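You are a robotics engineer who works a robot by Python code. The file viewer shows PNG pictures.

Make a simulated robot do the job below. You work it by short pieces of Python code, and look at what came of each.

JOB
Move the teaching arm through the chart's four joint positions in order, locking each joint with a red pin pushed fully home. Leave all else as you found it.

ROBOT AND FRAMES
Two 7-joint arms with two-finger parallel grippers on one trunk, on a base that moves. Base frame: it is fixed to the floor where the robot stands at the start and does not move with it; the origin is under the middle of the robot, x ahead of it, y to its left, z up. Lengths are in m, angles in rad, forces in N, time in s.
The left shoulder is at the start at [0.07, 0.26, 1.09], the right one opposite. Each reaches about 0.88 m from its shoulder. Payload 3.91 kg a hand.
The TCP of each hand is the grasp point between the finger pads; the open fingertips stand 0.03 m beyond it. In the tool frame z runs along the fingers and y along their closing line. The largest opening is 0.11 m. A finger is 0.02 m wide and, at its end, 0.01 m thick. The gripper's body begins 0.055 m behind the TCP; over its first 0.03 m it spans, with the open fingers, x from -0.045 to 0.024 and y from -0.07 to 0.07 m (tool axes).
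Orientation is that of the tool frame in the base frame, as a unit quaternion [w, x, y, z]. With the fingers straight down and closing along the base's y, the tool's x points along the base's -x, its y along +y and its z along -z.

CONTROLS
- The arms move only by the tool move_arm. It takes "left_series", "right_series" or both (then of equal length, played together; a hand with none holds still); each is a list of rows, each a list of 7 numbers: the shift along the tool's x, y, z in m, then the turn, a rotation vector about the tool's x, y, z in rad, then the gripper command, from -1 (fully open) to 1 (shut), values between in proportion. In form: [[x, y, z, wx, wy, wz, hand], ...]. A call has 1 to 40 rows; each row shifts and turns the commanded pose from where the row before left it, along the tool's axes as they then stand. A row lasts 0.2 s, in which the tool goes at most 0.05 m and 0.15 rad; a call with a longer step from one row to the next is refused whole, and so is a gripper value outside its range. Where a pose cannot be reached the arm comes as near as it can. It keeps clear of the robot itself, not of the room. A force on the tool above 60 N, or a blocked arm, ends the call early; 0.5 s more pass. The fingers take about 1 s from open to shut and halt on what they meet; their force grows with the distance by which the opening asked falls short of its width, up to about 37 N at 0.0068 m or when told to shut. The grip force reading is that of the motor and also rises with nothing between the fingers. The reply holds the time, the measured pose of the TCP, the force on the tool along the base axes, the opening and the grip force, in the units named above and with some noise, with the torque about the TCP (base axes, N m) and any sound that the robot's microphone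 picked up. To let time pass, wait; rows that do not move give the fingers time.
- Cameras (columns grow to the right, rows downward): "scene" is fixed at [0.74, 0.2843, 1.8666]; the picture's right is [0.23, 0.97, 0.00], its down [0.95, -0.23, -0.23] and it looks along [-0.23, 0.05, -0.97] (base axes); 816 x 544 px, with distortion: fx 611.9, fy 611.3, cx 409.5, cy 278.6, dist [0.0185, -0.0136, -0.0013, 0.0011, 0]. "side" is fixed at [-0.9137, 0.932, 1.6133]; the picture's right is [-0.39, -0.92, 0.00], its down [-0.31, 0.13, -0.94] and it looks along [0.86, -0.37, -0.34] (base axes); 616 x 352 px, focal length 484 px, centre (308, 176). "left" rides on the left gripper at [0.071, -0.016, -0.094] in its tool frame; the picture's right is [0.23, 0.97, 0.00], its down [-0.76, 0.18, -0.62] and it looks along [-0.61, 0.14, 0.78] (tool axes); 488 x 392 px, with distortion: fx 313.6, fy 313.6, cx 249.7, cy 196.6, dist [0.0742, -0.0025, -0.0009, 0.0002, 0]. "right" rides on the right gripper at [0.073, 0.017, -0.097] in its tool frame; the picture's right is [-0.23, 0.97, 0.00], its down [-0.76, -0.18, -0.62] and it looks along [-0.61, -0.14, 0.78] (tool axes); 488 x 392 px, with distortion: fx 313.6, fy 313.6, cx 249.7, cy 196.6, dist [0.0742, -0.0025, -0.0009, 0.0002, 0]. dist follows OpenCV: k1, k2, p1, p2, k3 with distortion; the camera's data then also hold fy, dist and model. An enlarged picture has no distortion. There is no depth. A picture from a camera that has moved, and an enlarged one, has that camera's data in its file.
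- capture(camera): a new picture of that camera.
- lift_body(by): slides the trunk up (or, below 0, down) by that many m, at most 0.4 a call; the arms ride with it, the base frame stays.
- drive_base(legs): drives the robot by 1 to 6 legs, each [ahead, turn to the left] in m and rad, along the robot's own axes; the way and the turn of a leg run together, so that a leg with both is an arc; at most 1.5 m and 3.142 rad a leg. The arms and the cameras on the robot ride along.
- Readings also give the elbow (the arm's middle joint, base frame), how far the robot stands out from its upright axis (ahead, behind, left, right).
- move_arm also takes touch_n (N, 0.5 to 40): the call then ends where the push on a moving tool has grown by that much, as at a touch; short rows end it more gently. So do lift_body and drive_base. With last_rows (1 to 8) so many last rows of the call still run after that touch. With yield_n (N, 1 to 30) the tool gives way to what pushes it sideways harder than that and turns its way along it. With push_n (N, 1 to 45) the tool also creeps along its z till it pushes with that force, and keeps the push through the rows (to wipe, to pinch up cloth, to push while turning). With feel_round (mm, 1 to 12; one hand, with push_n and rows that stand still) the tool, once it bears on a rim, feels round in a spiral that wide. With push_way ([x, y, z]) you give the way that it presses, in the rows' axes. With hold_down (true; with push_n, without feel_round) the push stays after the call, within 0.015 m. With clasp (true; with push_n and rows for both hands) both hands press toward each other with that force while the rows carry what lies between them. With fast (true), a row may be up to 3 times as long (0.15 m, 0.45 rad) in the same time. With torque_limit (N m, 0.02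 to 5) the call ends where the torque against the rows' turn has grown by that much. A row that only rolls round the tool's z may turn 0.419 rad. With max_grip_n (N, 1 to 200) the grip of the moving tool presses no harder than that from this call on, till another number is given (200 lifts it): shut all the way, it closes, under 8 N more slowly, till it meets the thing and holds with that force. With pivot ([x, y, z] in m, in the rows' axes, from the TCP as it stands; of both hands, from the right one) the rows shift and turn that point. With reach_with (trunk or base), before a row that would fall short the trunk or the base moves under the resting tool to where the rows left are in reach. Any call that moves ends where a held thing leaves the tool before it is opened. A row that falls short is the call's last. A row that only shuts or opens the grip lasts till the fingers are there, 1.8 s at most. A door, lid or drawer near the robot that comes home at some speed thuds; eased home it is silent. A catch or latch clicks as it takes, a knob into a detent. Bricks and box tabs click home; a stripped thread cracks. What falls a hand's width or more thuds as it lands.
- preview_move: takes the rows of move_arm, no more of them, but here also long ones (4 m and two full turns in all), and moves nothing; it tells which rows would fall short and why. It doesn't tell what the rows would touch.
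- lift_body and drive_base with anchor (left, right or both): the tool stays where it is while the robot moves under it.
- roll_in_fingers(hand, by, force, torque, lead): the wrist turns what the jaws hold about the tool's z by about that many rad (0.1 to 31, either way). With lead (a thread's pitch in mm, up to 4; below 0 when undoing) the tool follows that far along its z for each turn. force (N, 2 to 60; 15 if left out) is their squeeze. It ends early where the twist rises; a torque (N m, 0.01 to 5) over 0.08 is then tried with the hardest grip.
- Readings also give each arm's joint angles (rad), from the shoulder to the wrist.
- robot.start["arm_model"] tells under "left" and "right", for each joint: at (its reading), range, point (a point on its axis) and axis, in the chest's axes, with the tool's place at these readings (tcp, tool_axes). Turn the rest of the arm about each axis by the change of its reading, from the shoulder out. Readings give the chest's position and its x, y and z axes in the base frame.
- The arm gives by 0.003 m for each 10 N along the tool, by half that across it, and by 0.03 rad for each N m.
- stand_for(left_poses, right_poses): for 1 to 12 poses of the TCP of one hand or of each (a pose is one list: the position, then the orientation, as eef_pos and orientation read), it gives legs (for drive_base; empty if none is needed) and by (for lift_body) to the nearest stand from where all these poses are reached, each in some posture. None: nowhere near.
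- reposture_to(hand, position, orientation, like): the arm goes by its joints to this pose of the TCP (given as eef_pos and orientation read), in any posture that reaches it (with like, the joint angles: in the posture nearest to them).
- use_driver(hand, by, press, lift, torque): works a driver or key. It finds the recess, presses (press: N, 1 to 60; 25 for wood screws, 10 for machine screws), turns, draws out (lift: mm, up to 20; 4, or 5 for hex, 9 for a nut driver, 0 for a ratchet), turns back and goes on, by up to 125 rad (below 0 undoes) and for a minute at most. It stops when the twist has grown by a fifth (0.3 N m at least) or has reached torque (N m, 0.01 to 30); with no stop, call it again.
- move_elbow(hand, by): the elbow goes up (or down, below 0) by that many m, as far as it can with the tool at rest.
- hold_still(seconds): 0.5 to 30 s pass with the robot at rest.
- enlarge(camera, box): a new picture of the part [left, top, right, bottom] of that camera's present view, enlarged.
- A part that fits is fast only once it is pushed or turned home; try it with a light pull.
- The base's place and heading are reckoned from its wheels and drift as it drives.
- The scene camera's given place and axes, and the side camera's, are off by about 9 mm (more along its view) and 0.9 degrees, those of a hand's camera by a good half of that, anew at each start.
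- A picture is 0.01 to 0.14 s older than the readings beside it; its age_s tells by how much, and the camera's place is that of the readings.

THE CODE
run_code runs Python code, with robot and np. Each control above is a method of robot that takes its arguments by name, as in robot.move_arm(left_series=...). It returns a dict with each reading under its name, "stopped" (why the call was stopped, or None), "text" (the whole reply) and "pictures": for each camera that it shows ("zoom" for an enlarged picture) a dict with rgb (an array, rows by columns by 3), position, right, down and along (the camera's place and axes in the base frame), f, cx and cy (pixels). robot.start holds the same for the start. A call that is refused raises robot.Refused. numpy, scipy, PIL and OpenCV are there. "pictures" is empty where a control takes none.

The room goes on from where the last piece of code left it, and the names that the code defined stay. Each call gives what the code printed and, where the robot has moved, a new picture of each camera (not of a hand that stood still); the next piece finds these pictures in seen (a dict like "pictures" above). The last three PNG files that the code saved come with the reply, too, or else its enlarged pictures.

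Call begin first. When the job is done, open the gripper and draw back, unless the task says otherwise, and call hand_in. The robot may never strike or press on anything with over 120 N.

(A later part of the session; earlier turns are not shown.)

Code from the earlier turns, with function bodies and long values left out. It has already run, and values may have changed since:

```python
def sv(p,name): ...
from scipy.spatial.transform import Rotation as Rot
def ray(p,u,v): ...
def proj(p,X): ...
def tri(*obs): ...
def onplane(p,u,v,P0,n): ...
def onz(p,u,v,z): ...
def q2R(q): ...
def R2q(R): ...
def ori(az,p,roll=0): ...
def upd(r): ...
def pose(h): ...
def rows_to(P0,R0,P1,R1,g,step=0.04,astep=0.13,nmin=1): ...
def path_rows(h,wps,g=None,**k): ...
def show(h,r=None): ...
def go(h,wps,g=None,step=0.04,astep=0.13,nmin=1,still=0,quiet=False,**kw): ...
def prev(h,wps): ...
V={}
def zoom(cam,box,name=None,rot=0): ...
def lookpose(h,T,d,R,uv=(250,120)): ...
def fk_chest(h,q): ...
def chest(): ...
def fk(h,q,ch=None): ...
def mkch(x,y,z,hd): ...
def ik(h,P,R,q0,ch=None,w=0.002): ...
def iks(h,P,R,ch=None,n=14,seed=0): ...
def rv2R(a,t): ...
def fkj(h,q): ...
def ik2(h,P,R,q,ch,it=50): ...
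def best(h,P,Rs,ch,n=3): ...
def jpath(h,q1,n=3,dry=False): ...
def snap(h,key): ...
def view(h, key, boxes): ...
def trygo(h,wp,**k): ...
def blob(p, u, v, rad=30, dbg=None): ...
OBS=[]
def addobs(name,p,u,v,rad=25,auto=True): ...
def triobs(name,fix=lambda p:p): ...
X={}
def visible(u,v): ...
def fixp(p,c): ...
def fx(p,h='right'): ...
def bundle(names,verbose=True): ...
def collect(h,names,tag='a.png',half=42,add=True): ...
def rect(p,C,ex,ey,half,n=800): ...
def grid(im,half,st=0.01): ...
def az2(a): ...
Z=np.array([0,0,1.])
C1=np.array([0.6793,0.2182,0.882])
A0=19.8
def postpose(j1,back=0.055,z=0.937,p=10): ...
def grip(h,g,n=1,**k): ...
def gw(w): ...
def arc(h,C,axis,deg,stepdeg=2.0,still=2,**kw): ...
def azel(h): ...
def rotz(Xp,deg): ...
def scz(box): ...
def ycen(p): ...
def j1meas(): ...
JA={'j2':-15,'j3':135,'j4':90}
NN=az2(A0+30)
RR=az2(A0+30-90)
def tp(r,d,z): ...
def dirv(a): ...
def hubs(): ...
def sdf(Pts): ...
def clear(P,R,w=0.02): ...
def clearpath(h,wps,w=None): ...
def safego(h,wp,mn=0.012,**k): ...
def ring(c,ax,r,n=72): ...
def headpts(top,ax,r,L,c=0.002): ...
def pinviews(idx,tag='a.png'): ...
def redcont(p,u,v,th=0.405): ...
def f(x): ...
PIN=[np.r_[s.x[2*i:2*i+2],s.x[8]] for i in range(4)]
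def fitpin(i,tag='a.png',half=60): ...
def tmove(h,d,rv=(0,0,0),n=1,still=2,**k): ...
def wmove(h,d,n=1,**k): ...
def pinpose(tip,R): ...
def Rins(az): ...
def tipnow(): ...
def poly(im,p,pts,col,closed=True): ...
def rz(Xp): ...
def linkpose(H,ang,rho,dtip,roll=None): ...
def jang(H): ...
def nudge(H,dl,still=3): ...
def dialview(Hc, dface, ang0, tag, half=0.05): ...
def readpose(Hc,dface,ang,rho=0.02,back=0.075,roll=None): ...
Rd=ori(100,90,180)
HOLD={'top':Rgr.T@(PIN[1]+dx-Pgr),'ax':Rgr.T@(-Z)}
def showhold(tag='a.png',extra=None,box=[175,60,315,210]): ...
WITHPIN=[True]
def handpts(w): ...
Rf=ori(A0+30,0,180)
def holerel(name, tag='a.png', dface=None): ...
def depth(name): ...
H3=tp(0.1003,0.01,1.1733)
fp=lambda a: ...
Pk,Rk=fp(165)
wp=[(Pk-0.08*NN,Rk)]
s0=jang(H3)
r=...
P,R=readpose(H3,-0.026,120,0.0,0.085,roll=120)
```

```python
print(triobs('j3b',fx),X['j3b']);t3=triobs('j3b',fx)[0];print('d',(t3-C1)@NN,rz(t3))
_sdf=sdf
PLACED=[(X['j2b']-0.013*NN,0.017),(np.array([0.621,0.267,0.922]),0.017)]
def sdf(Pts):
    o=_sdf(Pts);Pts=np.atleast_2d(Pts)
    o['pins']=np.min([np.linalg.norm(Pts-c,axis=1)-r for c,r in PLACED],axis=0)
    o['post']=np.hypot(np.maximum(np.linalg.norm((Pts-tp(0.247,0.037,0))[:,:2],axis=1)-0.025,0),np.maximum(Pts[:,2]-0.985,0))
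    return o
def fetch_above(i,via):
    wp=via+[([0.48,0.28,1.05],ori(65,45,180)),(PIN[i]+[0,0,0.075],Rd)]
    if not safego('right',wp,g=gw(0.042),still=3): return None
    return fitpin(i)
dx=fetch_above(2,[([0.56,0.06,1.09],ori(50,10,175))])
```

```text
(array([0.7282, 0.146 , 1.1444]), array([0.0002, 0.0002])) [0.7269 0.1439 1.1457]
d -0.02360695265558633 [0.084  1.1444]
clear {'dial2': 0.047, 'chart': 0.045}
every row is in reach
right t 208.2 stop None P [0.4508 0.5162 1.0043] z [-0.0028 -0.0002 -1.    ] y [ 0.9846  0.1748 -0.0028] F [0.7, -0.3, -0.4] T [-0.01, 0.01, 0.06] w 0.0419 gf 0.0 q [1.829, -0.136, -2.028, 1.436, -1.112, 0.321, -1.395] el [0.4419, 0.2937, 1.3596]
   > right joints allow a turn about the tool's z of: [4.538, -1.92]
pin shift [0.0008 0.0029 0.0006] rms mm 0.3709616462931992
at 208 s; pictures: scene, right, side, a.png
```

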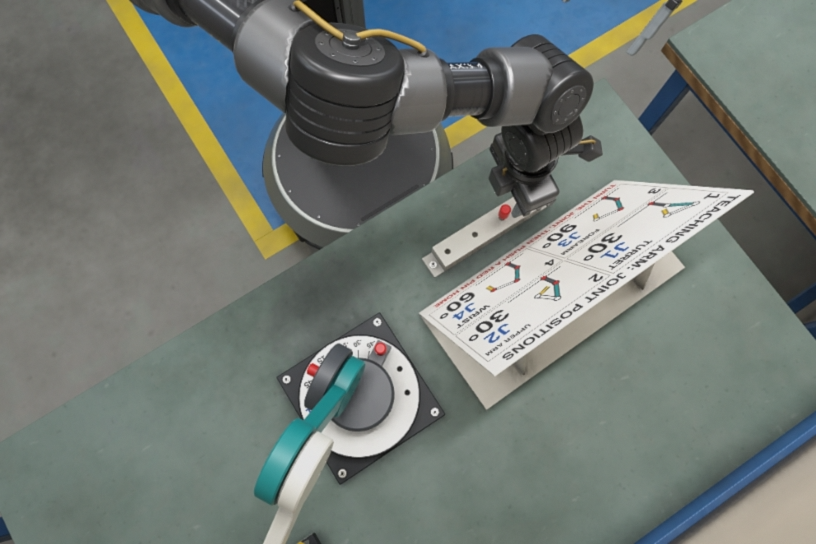

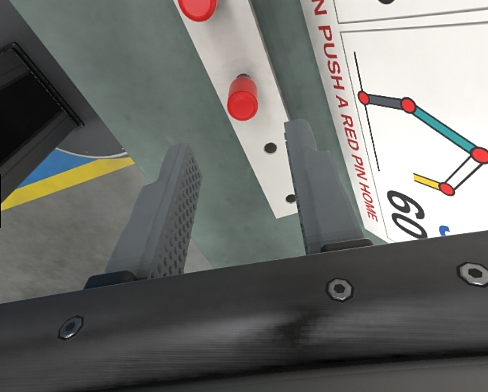

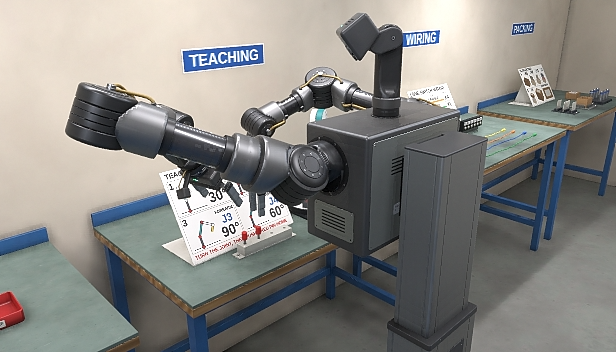

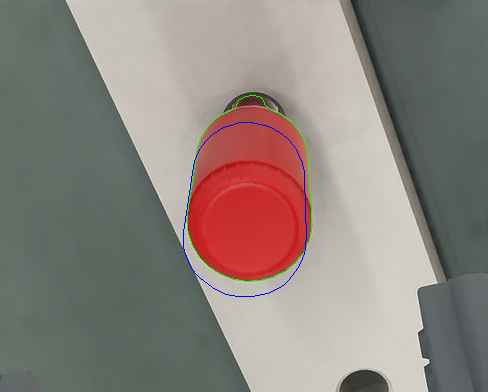

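```python
def fetch_down(i,dx):
    global HOLD
    Tg=PIN[i]+dx*[1,1,0]+[0,0,0.0105]
    go('right',[(Tg+[0,0,0.025],Rd)],step=0.02,still=1,quiet=True)
    r=go('right',[(Tg,Rd)],step=0.008,touch_n=5,still=3)
    if r['stopped']: return False
    for k in range(3):
        dx=fitpin(i,'b.png',half=75);P,R=pose('right');t=R.T@(PIN[i]+dx-P);print('pin top in tool',t)
        e=t-[0,0.0006,0.0103]
        if np.abs(e).max()<0.0009: break
        if np.abs(e).max()>0.006: return False
        if k<2: tmove('right',e,still=3)
    grip('right',1.0,n=2,max_grip_n=20)
    grip('right',1.0,n=2,max_grip_n=200)
    Pgr,Rgr=pose('right')
    HOLD={'top':Rgr.T@(PIN[i]+dx-Pgr),'ax':Rgr.T@(-Z)};HOLD['top'][1]=0.0003;print(HOLD)
    r=wmove('right',[0,0,0.05],n=7,touch_n=10)
    if r['stopped']: return False
    wmove('right',[-0.015,-0.02,0.04],n=2);WITHPIN[0]=True
    showhold('a.png');return True
print(fetch_down(2,dx))
```

```text
right t 211.1 stop None P [0.4507 0.5196 0.9384] z [ 0.0059 -0.0023 -1.    ] y [0.9844 0.1761 0.0054] F [-0.4, -0.2, 0.5] T [-0.03, 0.01, 0.01] w 0.0419 gf 0.1 q [1.714, -0.182, -2.122, 1.36, -1.033, 0.25, -1.408] el [0.442, 0.3079, 1.3138]
   > right joints allow a turn about the tool's z of: [4.538, -1.92]
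pin shift [ 0.0002  0.0018 -0.0004] rms mm 0.04844651954692492
pin top in tool [-0.0008 -0.0004  0.0103]
right t 212.0 stop None P [0.4499 0.5198 0.9397] z [ 0.0031 -0.0026 -1.    ] y [0.9844 0.176  0.0026] F [-0.3, 0.6, 0.0] T [0.0, -0.01, 0.02] w 0.0419 gf 0.0 q [1.714, -0.178, -2.121, 1.368, -1.033, 0.244, -1.405] el [0.4378, 0.3098, 1.3154]
   > right joints allow a turn about the tool's z of: [4.538, -1.92]
pin shift [ 0.0003  0.0024 -0.0015] rms mm 0.04821892852439205
pin top in tool [-0.0006  0.0006  0.0127]
right t 212.9 stop None P [0.4491 0.5185 0.9362] z [ 0.0031 -0.0026 -1.    ] y [0.9844 0.176  0.0026] F [0.2, -0.6, -0.3] T [0.0, -0.01, -0.05] w 0.0419 gf 0.0 q [1.71, -0.178, -2.122, 1.37, -1.031, 0.239, -1.403] el [0.4442, 0.3032, 1.3106]
   > right joints allow a turn about the tool's z of: [4.538, -1.92]
pin shift [ 0.0008  0.0019 -0.0005] rms mm 0.0389731260465804
pin top in tool [-0.      0.0021  0.0083]
right t 214.7 stop None P [0.4487 0.5181 0.9371] z [ 0.0046 -0.0039 -1.    ] y [0.9858 0.1677 0.0039] F [-0.4, 0.8, 1.2] T [-0.03, 0.03, 0.01] w 0.0171 gf 17.5 q [1.71, -0.178, -2.121, 1.368, -1.035, 0.241, -1.398] el [0.4435, 0.3071, 1.3085]
   > right joints allow a turn about the tool's z of: [4.538, -1.92]
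right t 215.2 stop None P [0.4488 0.5183 0.9371] z [ 0.0046 -0.0039 -1.    ] y [0.9858 0.1677 0.0039] F [0.4, 0.4, 0.0] T [0.0, 0.01, 0.01] w 0.0166 gf 36.7 q [1.71, -0.18, -2.121, 1.367, -1.035, 0.243, -1.398] el [0.4435, 0.3071, 1.3085]
   > right joints allow a turn about the tool's z of: [4.538, -1.92]
{'top': array([0.0002, 0.0003, 0.0092]), 'ax': array([ 0.0046, -0.0039,  1.    ])}
right t 217.7 stop None P [0.4483 0.5187 0.9867] z [ 0.0046 -0.0039 -1.    ] y [0.9858 0.1677 0.0039] F [-1.0, -0.9, -0.5] T [-0.03, 0.01, 0.02] w 0.0166 gf 37.0 q [1.801, -0.157, -2.063, 1.421, -1.084, 0.298, -1.377] el [0.439, 0.3002, 1.3466]
   > right joints allow a turn about the tool's z of: [4.538, -1.92]
right t 218.8 stop None P [0.4352 0.5007 1.0283] z [ 0.0048 -0.0067 -1.    ] y [0.9863 0.165  0.0036] F [0.2, 0.4, -0.5] T [0.02, -0.03, 0.01] w 0.0166 gf 37.0 q [1.88, -0.093, -1.993, 1.571, -1.126, 0.305, -1.307] el [0.4456, 0.2752, 1.3788]
   > right joints allow a turn about the tool's z of: [4.363, -1.92]
True
at 219 s; pictures: scene, right, side, b.png, a.png
```

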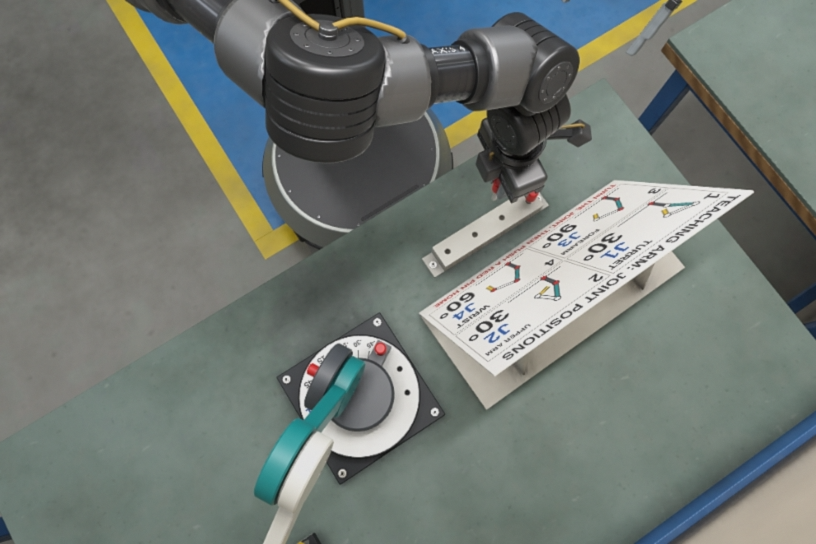

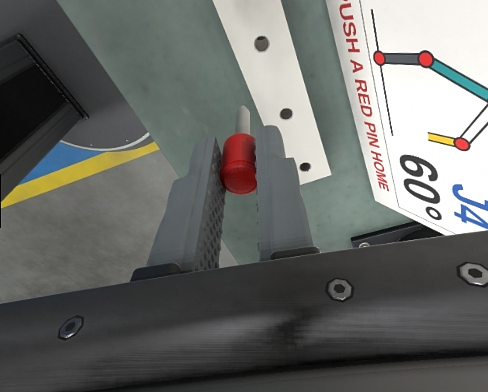

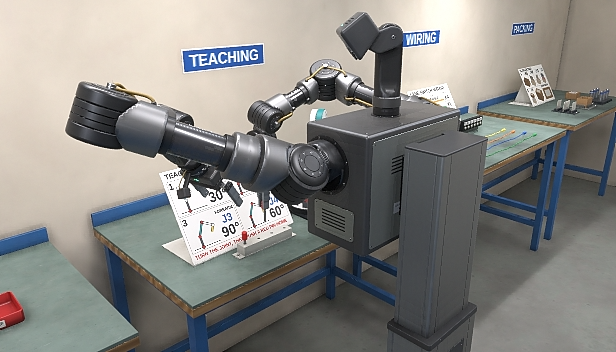

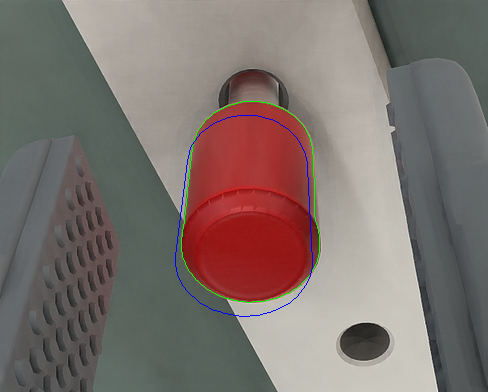

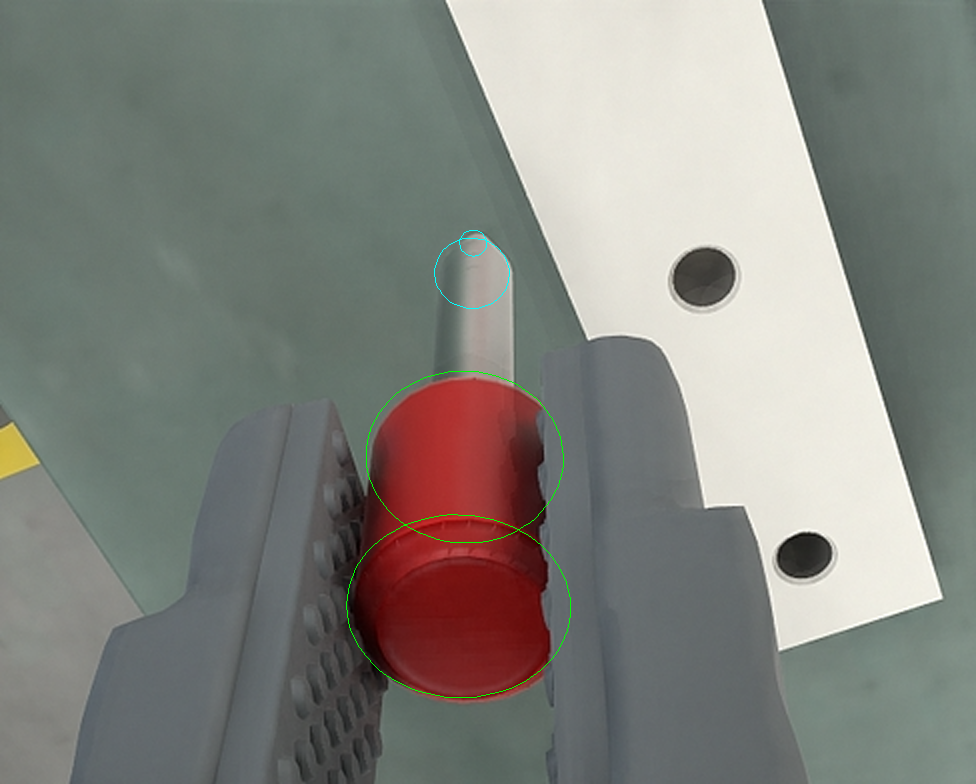

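```python
HOLD={'top':np.array([-0.0004,0.0004,0.0092]),'ax':np.array([0.003,0,1.0])}
X['j3b']=tp(0.084,-0.0245,1.145)
wp=[([0.47,0.28,1.07],ori(65,45,180)),([0.56,0.07,1.10],ori(52,12,180)),(pinpose(X['j3b']-0.032*NN,Rf),Rf)]
if safego('right',wp,still=3):
    d,z,b=holerel('j3b')
```

```text
clear {'dial2': 0.05, 'teal': 0.03}
every row is in reach
right t 223.0 stop None P [0.6551 0.0558 1.1407] z [0.6402 0.7682 0.0023] y [ 0.7682 -0.6401 -0.0083] F [-0.4, 0.3, -0.2] T [-0.02, 0.02, -0.05] w 0.0166 gf 36.9 q [1.398, 1.511, -1.916, 1.829, 0.468, 0.253, -1.703] el [0.2988, -0.2413, 1.2567]
   > right joints allow a turn about the tool's z of: [4.712, -1.222]
blob [247.4796 149.3751  65.9171  64.4101] hole [0.7275 0.1454 1.1448] vs model [-0.0001  0.0001 -0.0002] | hole-tip: right -0.0012 up 0.0049 gap 0.0328 axis r,z -0.0095 0.005
at 223 s; pictures: scene, right, side, a.png
```

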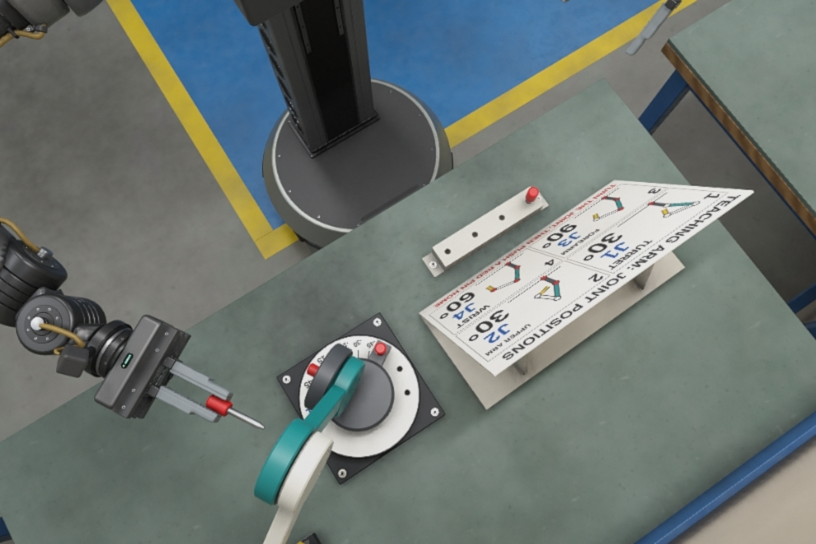

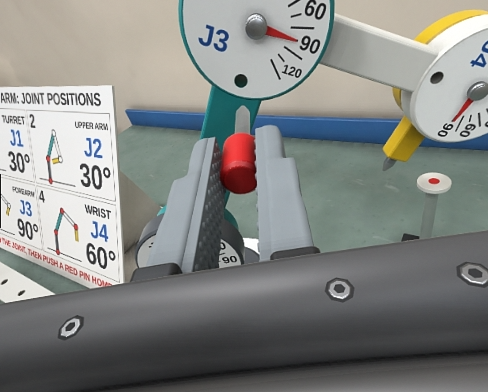

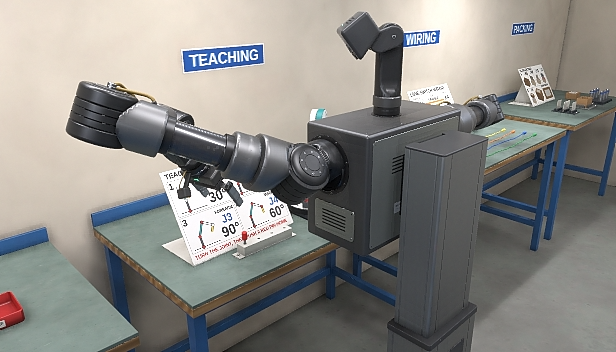

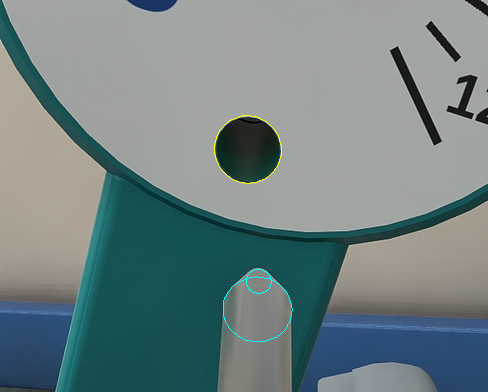

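```python
def align(d,gap):
    # turn the pin parallel to the hole about its tip, and put the tip 'gap' before the hole
    P,R=pose('right');t,a=tipnow();w=np.cross(a,NN)*0.8;Rn=Rot.from_rotvec(w).as_matrix()@R
    Pn=pinpose(t+d-gap*NN,Rn);return go('right',[(Pn,Rn)],nmin=3,still=4)
align(d,0.015)
d,z,b=holerel('j3b')
```

```text
right t 224.4 stop None P [0.6664 0.0722 1.1454] z [0.645  0.7642 0.0023] y [ 0.7641 -0.645  -0.0083] F [0.1, 0.1, -1.1] T [-0.04, 0.02, 0.01] w 0.0166 gf 36.6 q [1.407, 1.477, -1.899, 1.829, 0.449, 0.208, -1.7] el [0.3058, -0.236, 1.2552]
   > right joints allow a turn about the tool's z of: [4.712, -1.222]
blob [254.04   156.5389  68.4554  66.9897] hole [0.728  0.1449 1.1435] vs model [ 0.0004 -0.0003 -0.0015] | hole-tip: right -0.0003 up -0.0002 gap 0.0155 axis r,z 0.0003 0.0023
at 224 s; pictures: scene, right, side, a.png
```

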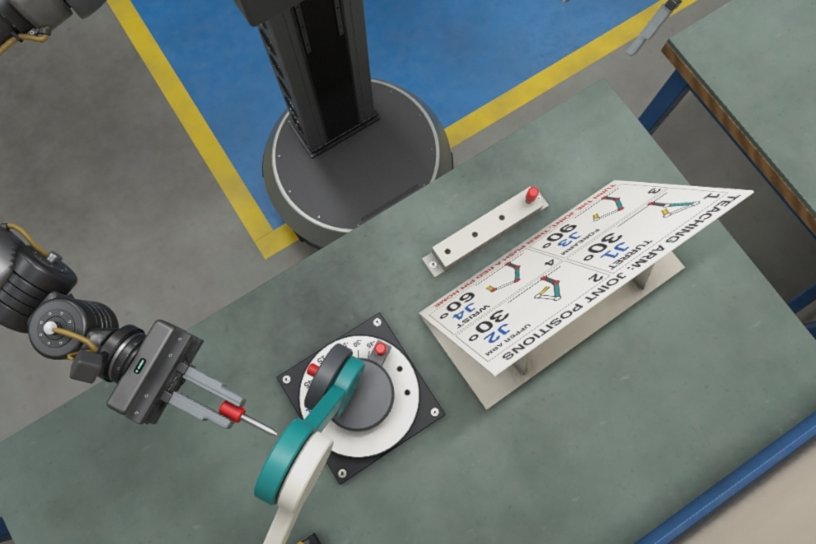

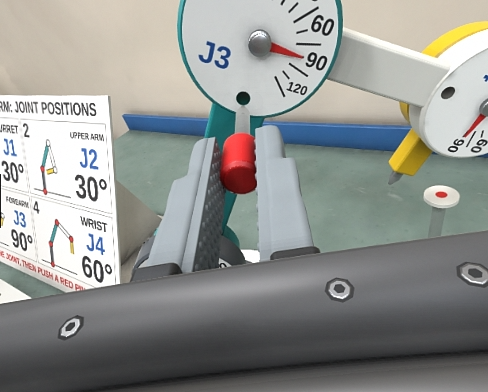

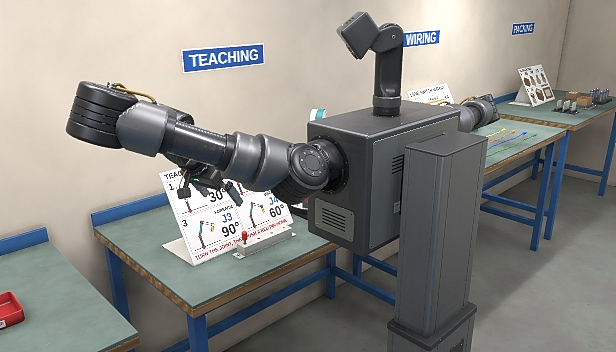

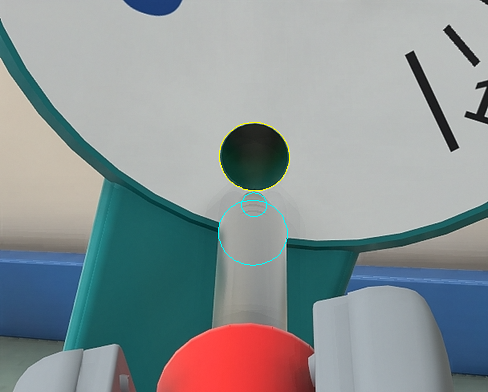

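```python
def insert(name,d):
    r=wmove('right',d+0.012*NN,n=9,touch_n=6,still=3);print(depth(name))
    if r['stopped']: return r
    r=wmove('right',0.022*NN,n=11,touch_n=7,still=3);print(depth(name))
    if r['stopped']: return r
    r=wmove('right',0.018*NN,n=14,touch_n=8,still=3);print(depth(name),'push',-np.array(r['right_force'])@NN)
    return r
r=insert('j3b',d)
zoom('right',[190,80,300,170],'a.png')
```

```text
right t 227.0 stop None P [0.6848 0.0936 1.1459] z [ 0.645   0.7642 -0.0003] y [ 0.7641 -0.645  -0.0095] F [0.2, 0.7, -1.0] T [-0.07, 0.08, 0.06] w 0.0166 gf 37.0 q [1.478, 1.405, -1.965, 1.792, 0.45, 0.171, -1.681] el [0.3306, -0.2205, 1.2584]
   > right joints allow a turn about the tool's z of: [4.712, -1.222]
depth 0.0141 right 0.0010 up 0.0007
right t 230.0 stop None P [0.6995 0.1101 1.146 ] z [0.646  0.7633 0.0017] y [ 0.7633 -0.646  -0.007 ] F [-0.8, 0.2, -0.8] T [-0.01, 0.0, -0.08] w 0.0166 gf 37.1 q [1.47, 1.351, -1.951, 1.759, 0.454, 0.141, -1.672] el [0.3524, -0.2101, 1.2571]
   > right joints allow a turn about the tool's z of: [4.712, -1.396]
depth 0.0362 right 0.0017 up 0.0010
right t 233.5 stop stopped in row 15 (right hand): the force on the tool changed by as much as was asked; the commanded pose now lies on the row's line, as far along as the tool got P [0.7071 0.1201 1.1463] z [0.645  0.7642 0.0023] y [ 0.7641 -0.645  -0.0083] F [-3.6, -1.5, -0.6] T [-0.03, 0.03, 0.03] w 0.0166 gf 36.4 q [1.463, 1.318, -1.937, 1.731, 0.449, 0.136, -1.663] el [0.3601, -0.2019, 1.251]
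   > right joints allow a turn about the tool's z of: [4.712, -1.396]
   > stopped in row 15 (right hand): the force on the tool changed by as much as was asked; the commanded pose now lies on the row's line, as far along as the tool got
depth 0.0487 right 0.0009 up 0.0013 push 3.4693417187581854
at 234 s; pictures: scene, right, side, a.png
```

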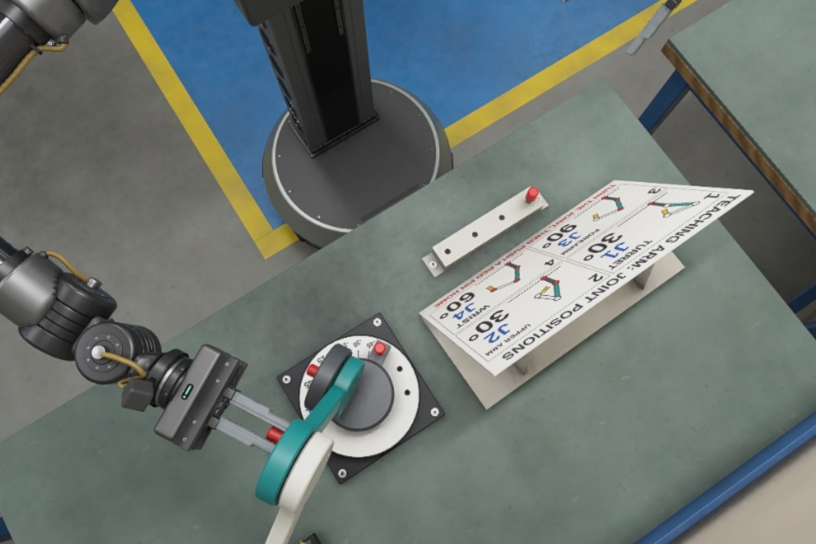

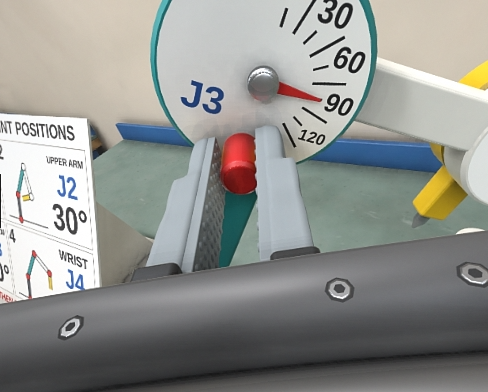

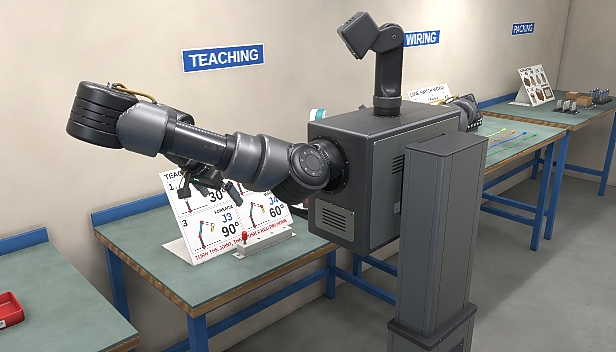

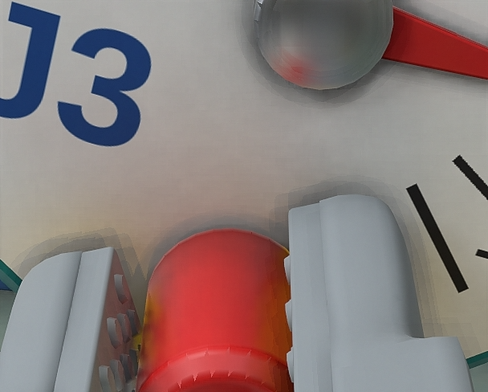

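```python
r=wmove('right',0.003*NN,n=3,touch_n=8,still=3);print(depth('j3b'))
F=-np.array(r['right_force'])@NN;print('push',F)
if F>5: r=wmove('right',-(F-4)*0.0004*NN,n=1,still=2);print(depth('j3b'))
grip('right',gw(0.036),n=3)
WITHPIN[0]=False
r=tmove('right',[0,0,-0.07],n=7,touch_n=5,still=2)
PLACED.append((X['j3b']-0.013*NN,0.017))
s=scz([240,400,360,480]);sv(s,'a.png')
h2,h3,h4,tip=hubs();print(h4,tip)
q=h4-0.032*dirv(120);X['j4b']=tp(q[0],0.002,q[1]+0.001)
P=tp(0.225,-0.13,1.07)
if safego('right',[(P,ori(A0+30,-5,180))],g=-1.0,still=3):
    V['f4']=robot.capture(camera='right')['pictures']['right']
    sv(grid(rect(fx(V['f4']),tp(0.24,0.002,1.06),RR,Z,0.09,800),0.09),'b.png')
    o=collect('right',['j4b'],'c.png')
```

```text
right t 234.8 stop None P [0.7071 0.1202 1.1462] z [0.648  0.7617 0.0017] y [ 0.7617 -0.6479 -0.007 ] F [-4.4, -5.2, 0.4] T [-0.06, 0.02, 0.07] w 0.0166 gf 36.6 q [1.463, 1.316, -1.936, 1.731, 0.449, 0.134, -1.663] el [0.3619, -0.2009, 1.2544]
   > right joints allow a turn about the tool's z of: [4.712, -1.396]
depth 0.0488 right 0.0012 up 0.0011
push 6.8117531748855225
right t 235.5 stop None P [0.7071 0.1201 1.1462] z [0.646  0.7633 0.0017] y [ 0.7633 -0.646  -0.007 ] F [-4.3, -4.7, -0.6] T [-0.03, -0.01, 0.02] w 0.0166 gf 36.6 q [1.463, 1.318, -1.936, 1.731, 0.449, 0.134, -1.663] el [0.3619, -0.2009, 1.2544]
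   > right joints allow a turn about the tool's z of: [4.712, -1.396]
depth 0.0487 right 0.0010 up 0.0012
right t 237.3 stop None P [0.7071 0.1197 1.1459] z [0.645  0.7642 0.0023] y [ 0.7641 -0.645  -0.0083] F [0.8, 0.9, -0.4] T [-0.01, -0.01, 0.0] w 0.0355 gf 0.1 q [1.459, 1.319, -1.936, 1.733, 0.45, 0.138, -1.663] el [0.3586, -0.2029, 1.2537]
   > right joints allow a turn about the tool's z of: [4.712, -1.396]
right t 240.8 stop None P [0.6649 0.068  1.1451] z [0.646  0.7633 0.0017] y [ 0.7633 -0.646  -0.007 ] F [-0.3, -0.3, 0.9] T [0.02, 0.04, 0.01] w 0.0355 gf 0.1 q [1.433, 1.484, -1.93, 1.827, 0.454, 0.216, -1.698] el [0.3079, -0.2366, 1.2566]
   > right joints allow a turn about the tool's z of: [4.712, -1.222]
[0.2472 1.0882] [0.2022 1.0103]
clear {'pins': 0.04}
every row is in reach
right t 242.7 stop None P [ 0.7655 -0.0286  1.0711] z [0.6396 0.7642 0.0833] y [ 0.7671 -0.6415 -0.0047] F [0.0, -0.9, 0.4] T [0.0, 0.01, 0.02] w 0.1099 gf 0.0 q [1.009, 1.126, -1.745, 0.866, 0.979, 0.639, -1.211] el [0.3878, -0.1603, 1.172]
   > right joints allow a turn about the tool's z of: [6.109, -2.269]
j4b [253.4718 216.4743  79.5111  72.4872] pred 245.2 196.8 dia 0.0102
at 243 s; pictures: scene, right, side, a.png, b.png, c.png
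```

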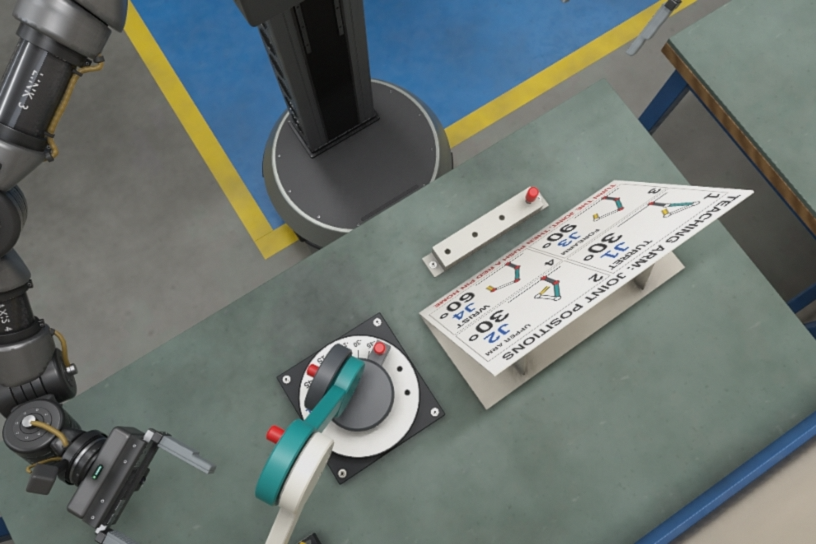

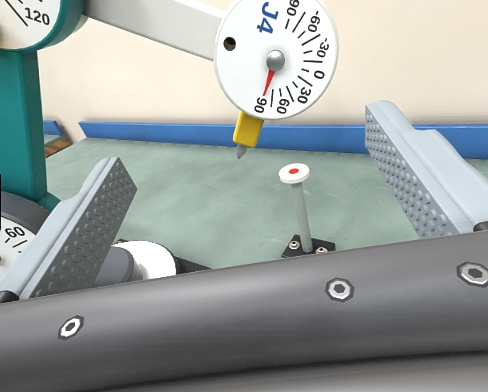

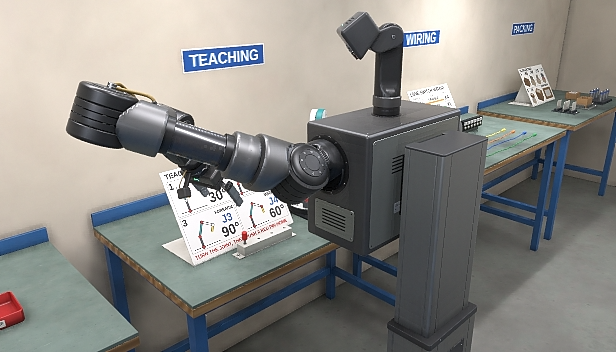

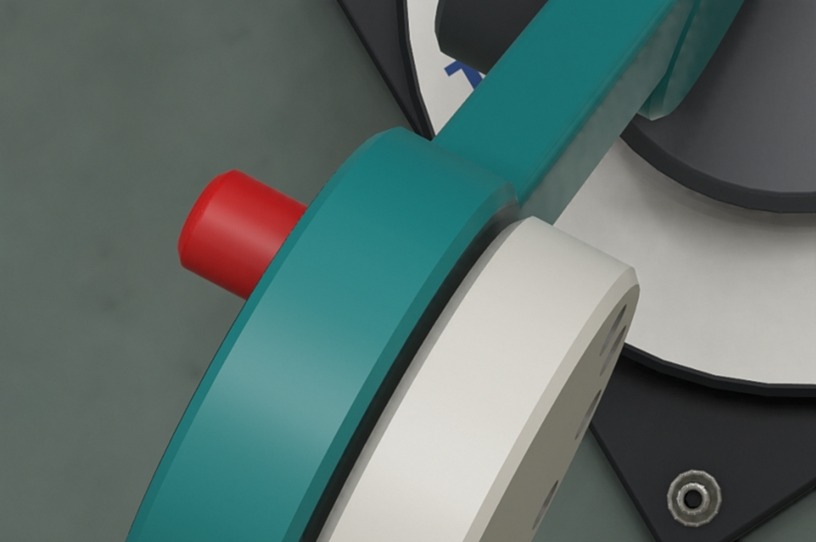

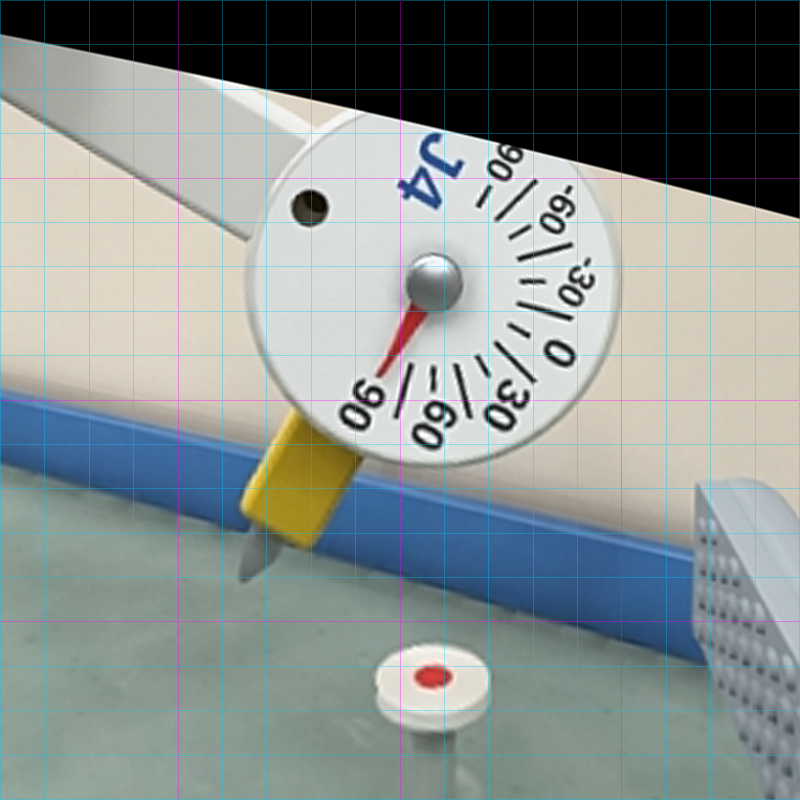

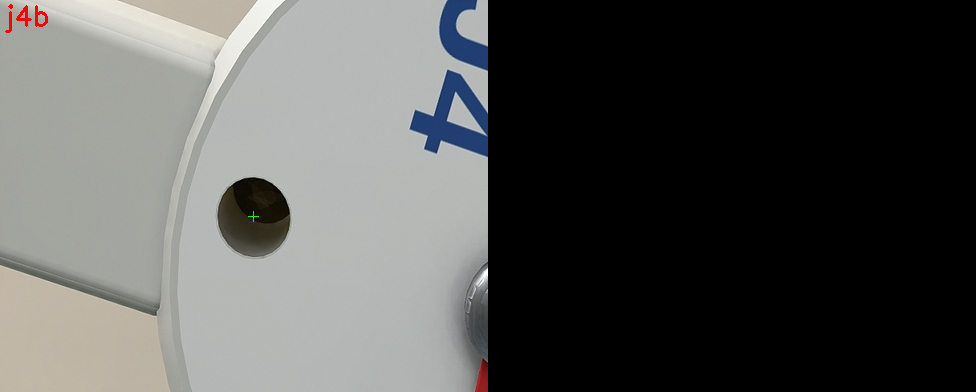

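```python
safego('right',[(tp(0.2,-0.2,1.11),Rf)],still=3)
o=collect('right',['j4b'],None)
t4,e=triobs('j4b',fx);print('j4 hole before drive',t4,e,rz(t4),(t4-C1)@NN)
r=upd(robot.drive_base(legs=[[0.05,0.26]],anchor='right'));show('right');print(r['robot x, y, heading'],r['chest position'],r['left_eef_pos'])
r=upd(robot.lift_body(by=-0.10,anchor='right'));show('right');print(r['chest position'],r['left_eef_pos'])
```

```text
clear {}
every row is in reach
right t 243.9 stop None P [ 0.7032 -0.0613  1.109 ] z [0.645  0.7642 0.0025] y [ 0.7642 -0.645  -0.002 ] F [0.4, -0.4, 0.4] T [0.02, 0.01, 0.01] w 0.1099 gf 0.1 q [1.241, 1.438, -1.916, 1.316, 0.747, 0.6, -1.428] el [0.3175, -0.2285, 1.238]
   > right joints allow a turn about the tool's z of: [4.538, -1.571]
j4b [239.2735 206.7984  59.7181  55.5593] pred 248.5 194.5 dia 0.0099
j4 hole before drive [0.8548 0.0879 1.1011] [0.0005 0.0005] [0.2182 1.1011] 0.013811001836238573
right t 247.0 stop None P [ 0.7042 -0.0605  1.1096] z [ 0.6446  0.7646 -0.0012] y [ 0.7646 -0.6446  0.0026] F [-0.5, 0.7, -0.2] T [-0.02, 0.0, -0.01] w 0.1099 gf 0.0 q [1.175, 1.815, -2.258, 1.37, 1.232, 0.572, -1.253] el [0.3758, -0.1767, 1.2804]
[0.0195, 0.3454, 0.599] [0.0203, 0.3421, 1.2742] [0.2126, 0.7695, 1.1391]
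right t 249.1 stop None P [ 0.7045 -0.0612  1.1094] z [ 0.6446  0.7646 -0.0012] y [ 0.7646 -0.6446  0.0026] F [-0.2, 0.5, 0.8] T [-0.01, -0.03, 0.01] w 0.1099 gf 0.1 q [0.972, 2.004, -1.803, 1.541, 0.977, 0.632, -1.251] el [0.3289, -0.1914, 1.2451]
[0.0199, 0.3431, 1.1783] [0.2133, 0.7677, 1.0399]
at 249 s; pictures: scene, right, left, side, 388_zoom.png
```

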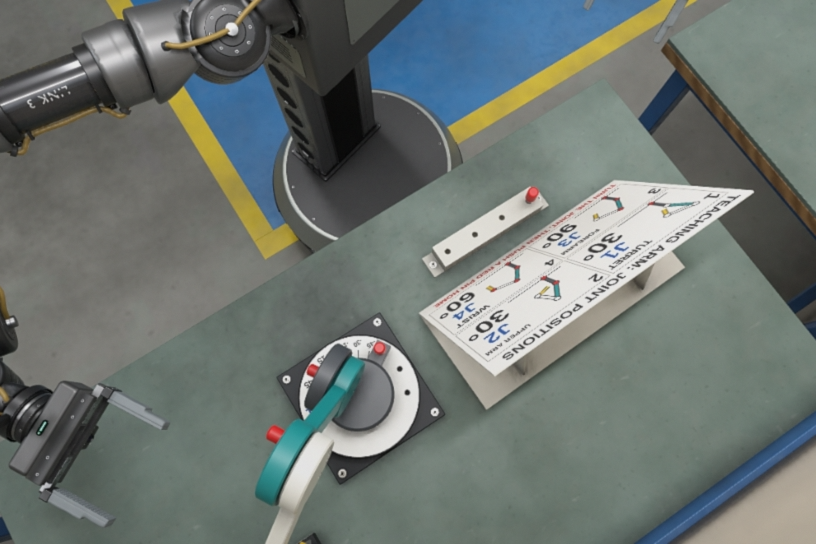

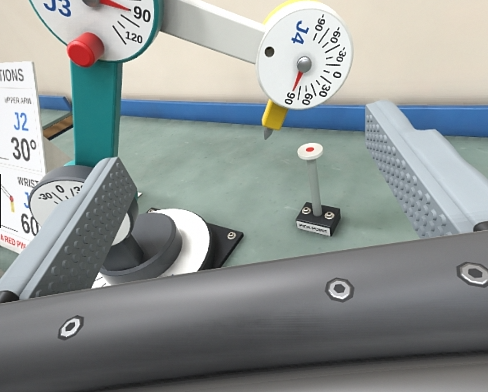

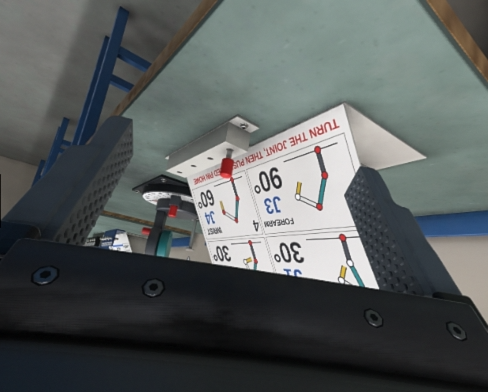

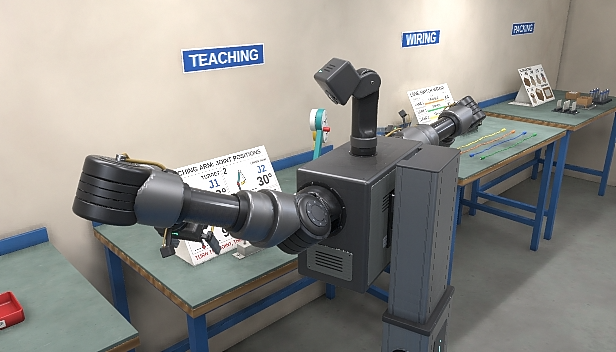

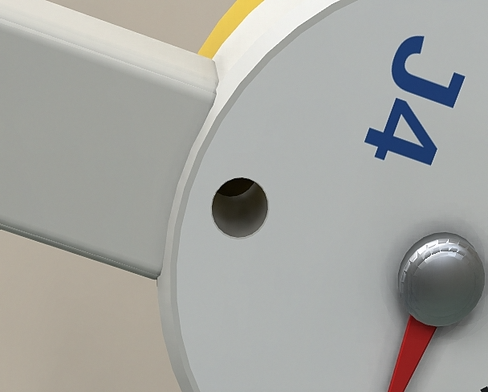

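```python
OBS[:]=[o for o in OBS if o[0]!='j4b']
X['j4b']=tp(0.2195,0.004,1.1025)
o=collect('right',['j4b'],None)
W4=[]
for P,R in [(tp(0.22,-0.10,1.15),ori(A0+30,0,180)),(tp(0.29,-0.09,1.07),ori(A0+45,-8,180)),(tp(0.20,-0.10,1.05),ori(A0+25,-10,190))]:
    if safego('right',[(P,R)],still=3):
        o=collect('right',['j4b'],None)
        p=fx(robot.capture(camera='right')['pictures']['right']);u,v=proj(p,tp(0.232,0.038,1.03))[0]
        u0=np.clip(u-85,0,318);v0=np.clip(v-75,0,256)
        W4.append(fx(zoom('right',[u0,v0,u0+170,v0+136])))
t4,e=triobs('j4b',fx);print('j4 hole',t4,e,rz(t4),(t4-C1)@NN)
sv(np.hstack([w['rgb'] for w in W4]),'a.png')
```

```text
j4b [245.306  188.3133  59.7214  55.6936] pred 248.3 194.4 dia 0.01
clear {'teal': 0.046}
every row is in reach
right t 250.5 stop None P [0.782  0.0019 1.1501] z [ 0.6436  0.7654 -0.0006] y [ 0.7654 -0.6436  0.0013] F [0.3, -0.1, -0.2] T [0.02, 0.04, 0.03] w 0.1099 gf 0.1 q [0.829, 1.899, -1.396, 1.513, 0.684, 0.548, -1.283] el [0.3807, -0.1717, 1.241]
   > right joints allow a turn about the tool's z of: [5.061, -1.92]
j4b [251.8635 190.7384  67.2284  57.285 ] pred 245.0 200.8 dia 0.0087
clear {'teal': 0.044}
every row is in reach
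right t 253.6 stop None P [ 0.8425 -0.0397  1.0683] z [0.426  0.8945 0.1359] y [ 0.9026 -0.4305  0.004 ] F [0.5, -0.5, -0.2] T [0.01, 0.02, -0.06] w 0.1099 gf 0.0 q [0.644, 1.204, -0.621, 0.319, 0.784, 1.581, -1.051] el [0.5133, -0.0545, 1.0676]
   > right joints allow a turn about the tool's z of: [5.411, -1.92]
j4b [255.8435 201.0022  84.79    65.9758] pred 246.6 197.9 dia 0.0103
clear {}
every row is in reach
right t 255.1 stop None P [0.7683 0.0136 1.0507] z [0.699  0.6936 0.174 ] y [ 0.7151 -0.6768 -0.1747] F [-0.2, 0.7, 0.2] T [0.02, 0.0, 0.01] w 0.1099 gf 0.1 q [0.215, 1.7, -1.319, 1.452, 1.33, 0.215, -1.112] el [0.4403, -0.1466, 1.1955]
   > right joints allow a turn about the tool's z of: [4.014, -1.92]
j4b [245.5012 149.7467  95.1507  83.9752] pred 244.6 136.4 dia 0.011
j4 hole [0.8513 0.0819 1.1019] [0.0008 0.001  0.0006 0.0006] [0.2194 1.1019] 0.006881407693913824
at 255 s; pictures: scene, right, side, a.png
```

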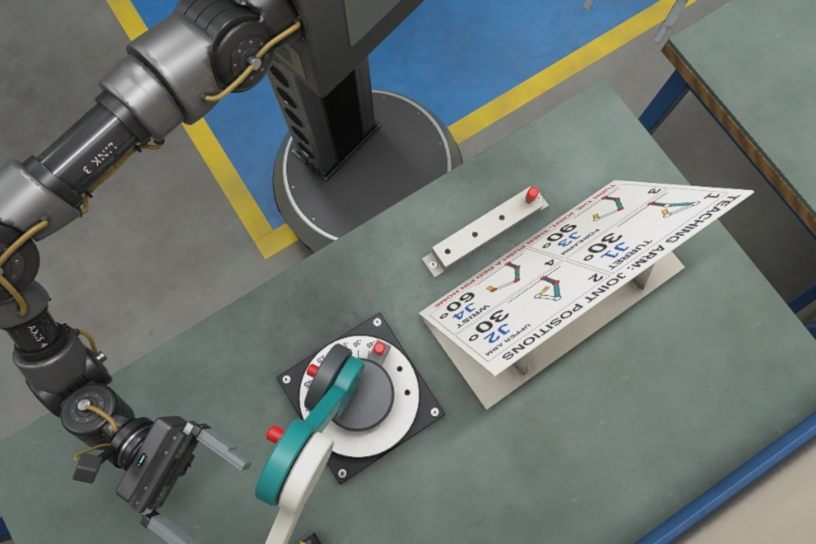

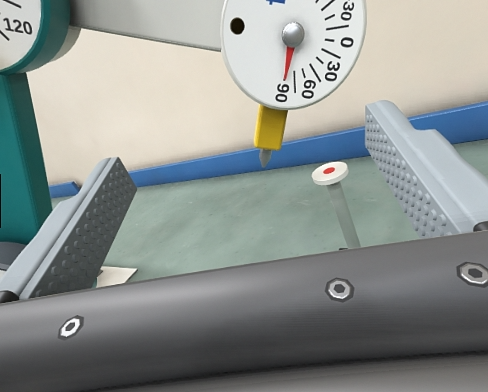

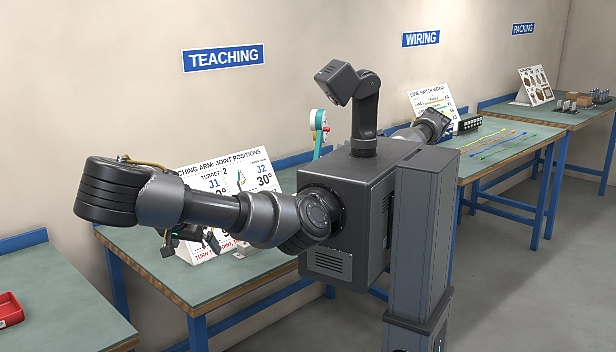

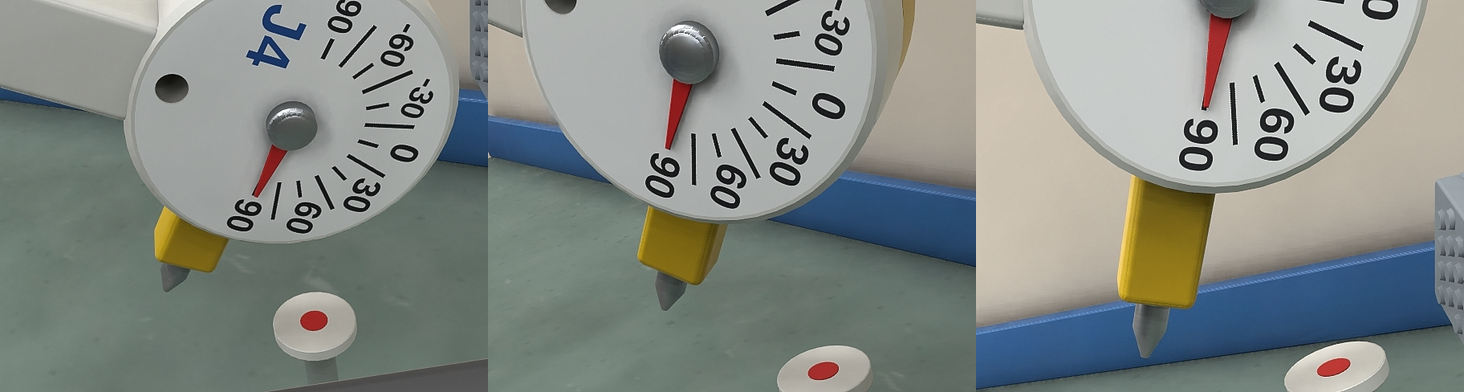

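```python
X['j4b']=t4
def t3v(a,b,c):
    Xp,e=tri((W4[0],*a),(W4[1],b[0]-488,b[1]),(W4[2],c[0]-976,c[1]));return np.r_[rz(Xp),(Xp-C1)@NN],e
print('tip',t3v((166,291),(665,310),(1145,358)))
print('post',t3v((314,320),(823,371),(1333,367)))
print('yellow end front-left',t3v((156,259),(639,264),(1119,300)))
print('yellow end front-right',t3v((211,271),(701,284),(1194,308)))
print('tick75 outer',t3v((273,219),(693,184),(1235,144)))
print('tick-15 outer',t3v((413,126),(834,68),(1363,46)) )
sv(grid(rect(W4[2],tp(0.235,0.034,1.04),RR,Z,0.07,700),0.07),'a.png')
sv(grid(rect(W4[0],tp(0.2475,0.007,1.086),RR,Z,0.05,700),0.05),'b.png')
```

```text
tip (array([0.1973, 0.9968, 0.0437]), array([0.0009, 0.0004, 0.0005]))
post (array([0.2481, 0.9739, 0.0401]), array([0.0011, 0.0006, 0.0005]))
yellow end front-left (array([0.1979, 1.0182, 0.037 ]), array([0.0013, 0.001 , 0.0007]))
yellow end front-right (array([0.216 , 1.0082, 0.038 ]), array([0.0005, 0.0004, 0.0005]))
tick75 outer (array([0.2394, 1.0532, 0.0061]), array([0.0011, 0.0006, 0.0006]))
tick-15 outer (array([0.2776, 1.0663, 0.0204]), array([0.0058, 0.0065, 0.0079]))
at 255 s; pictures: a.png, b.png
```

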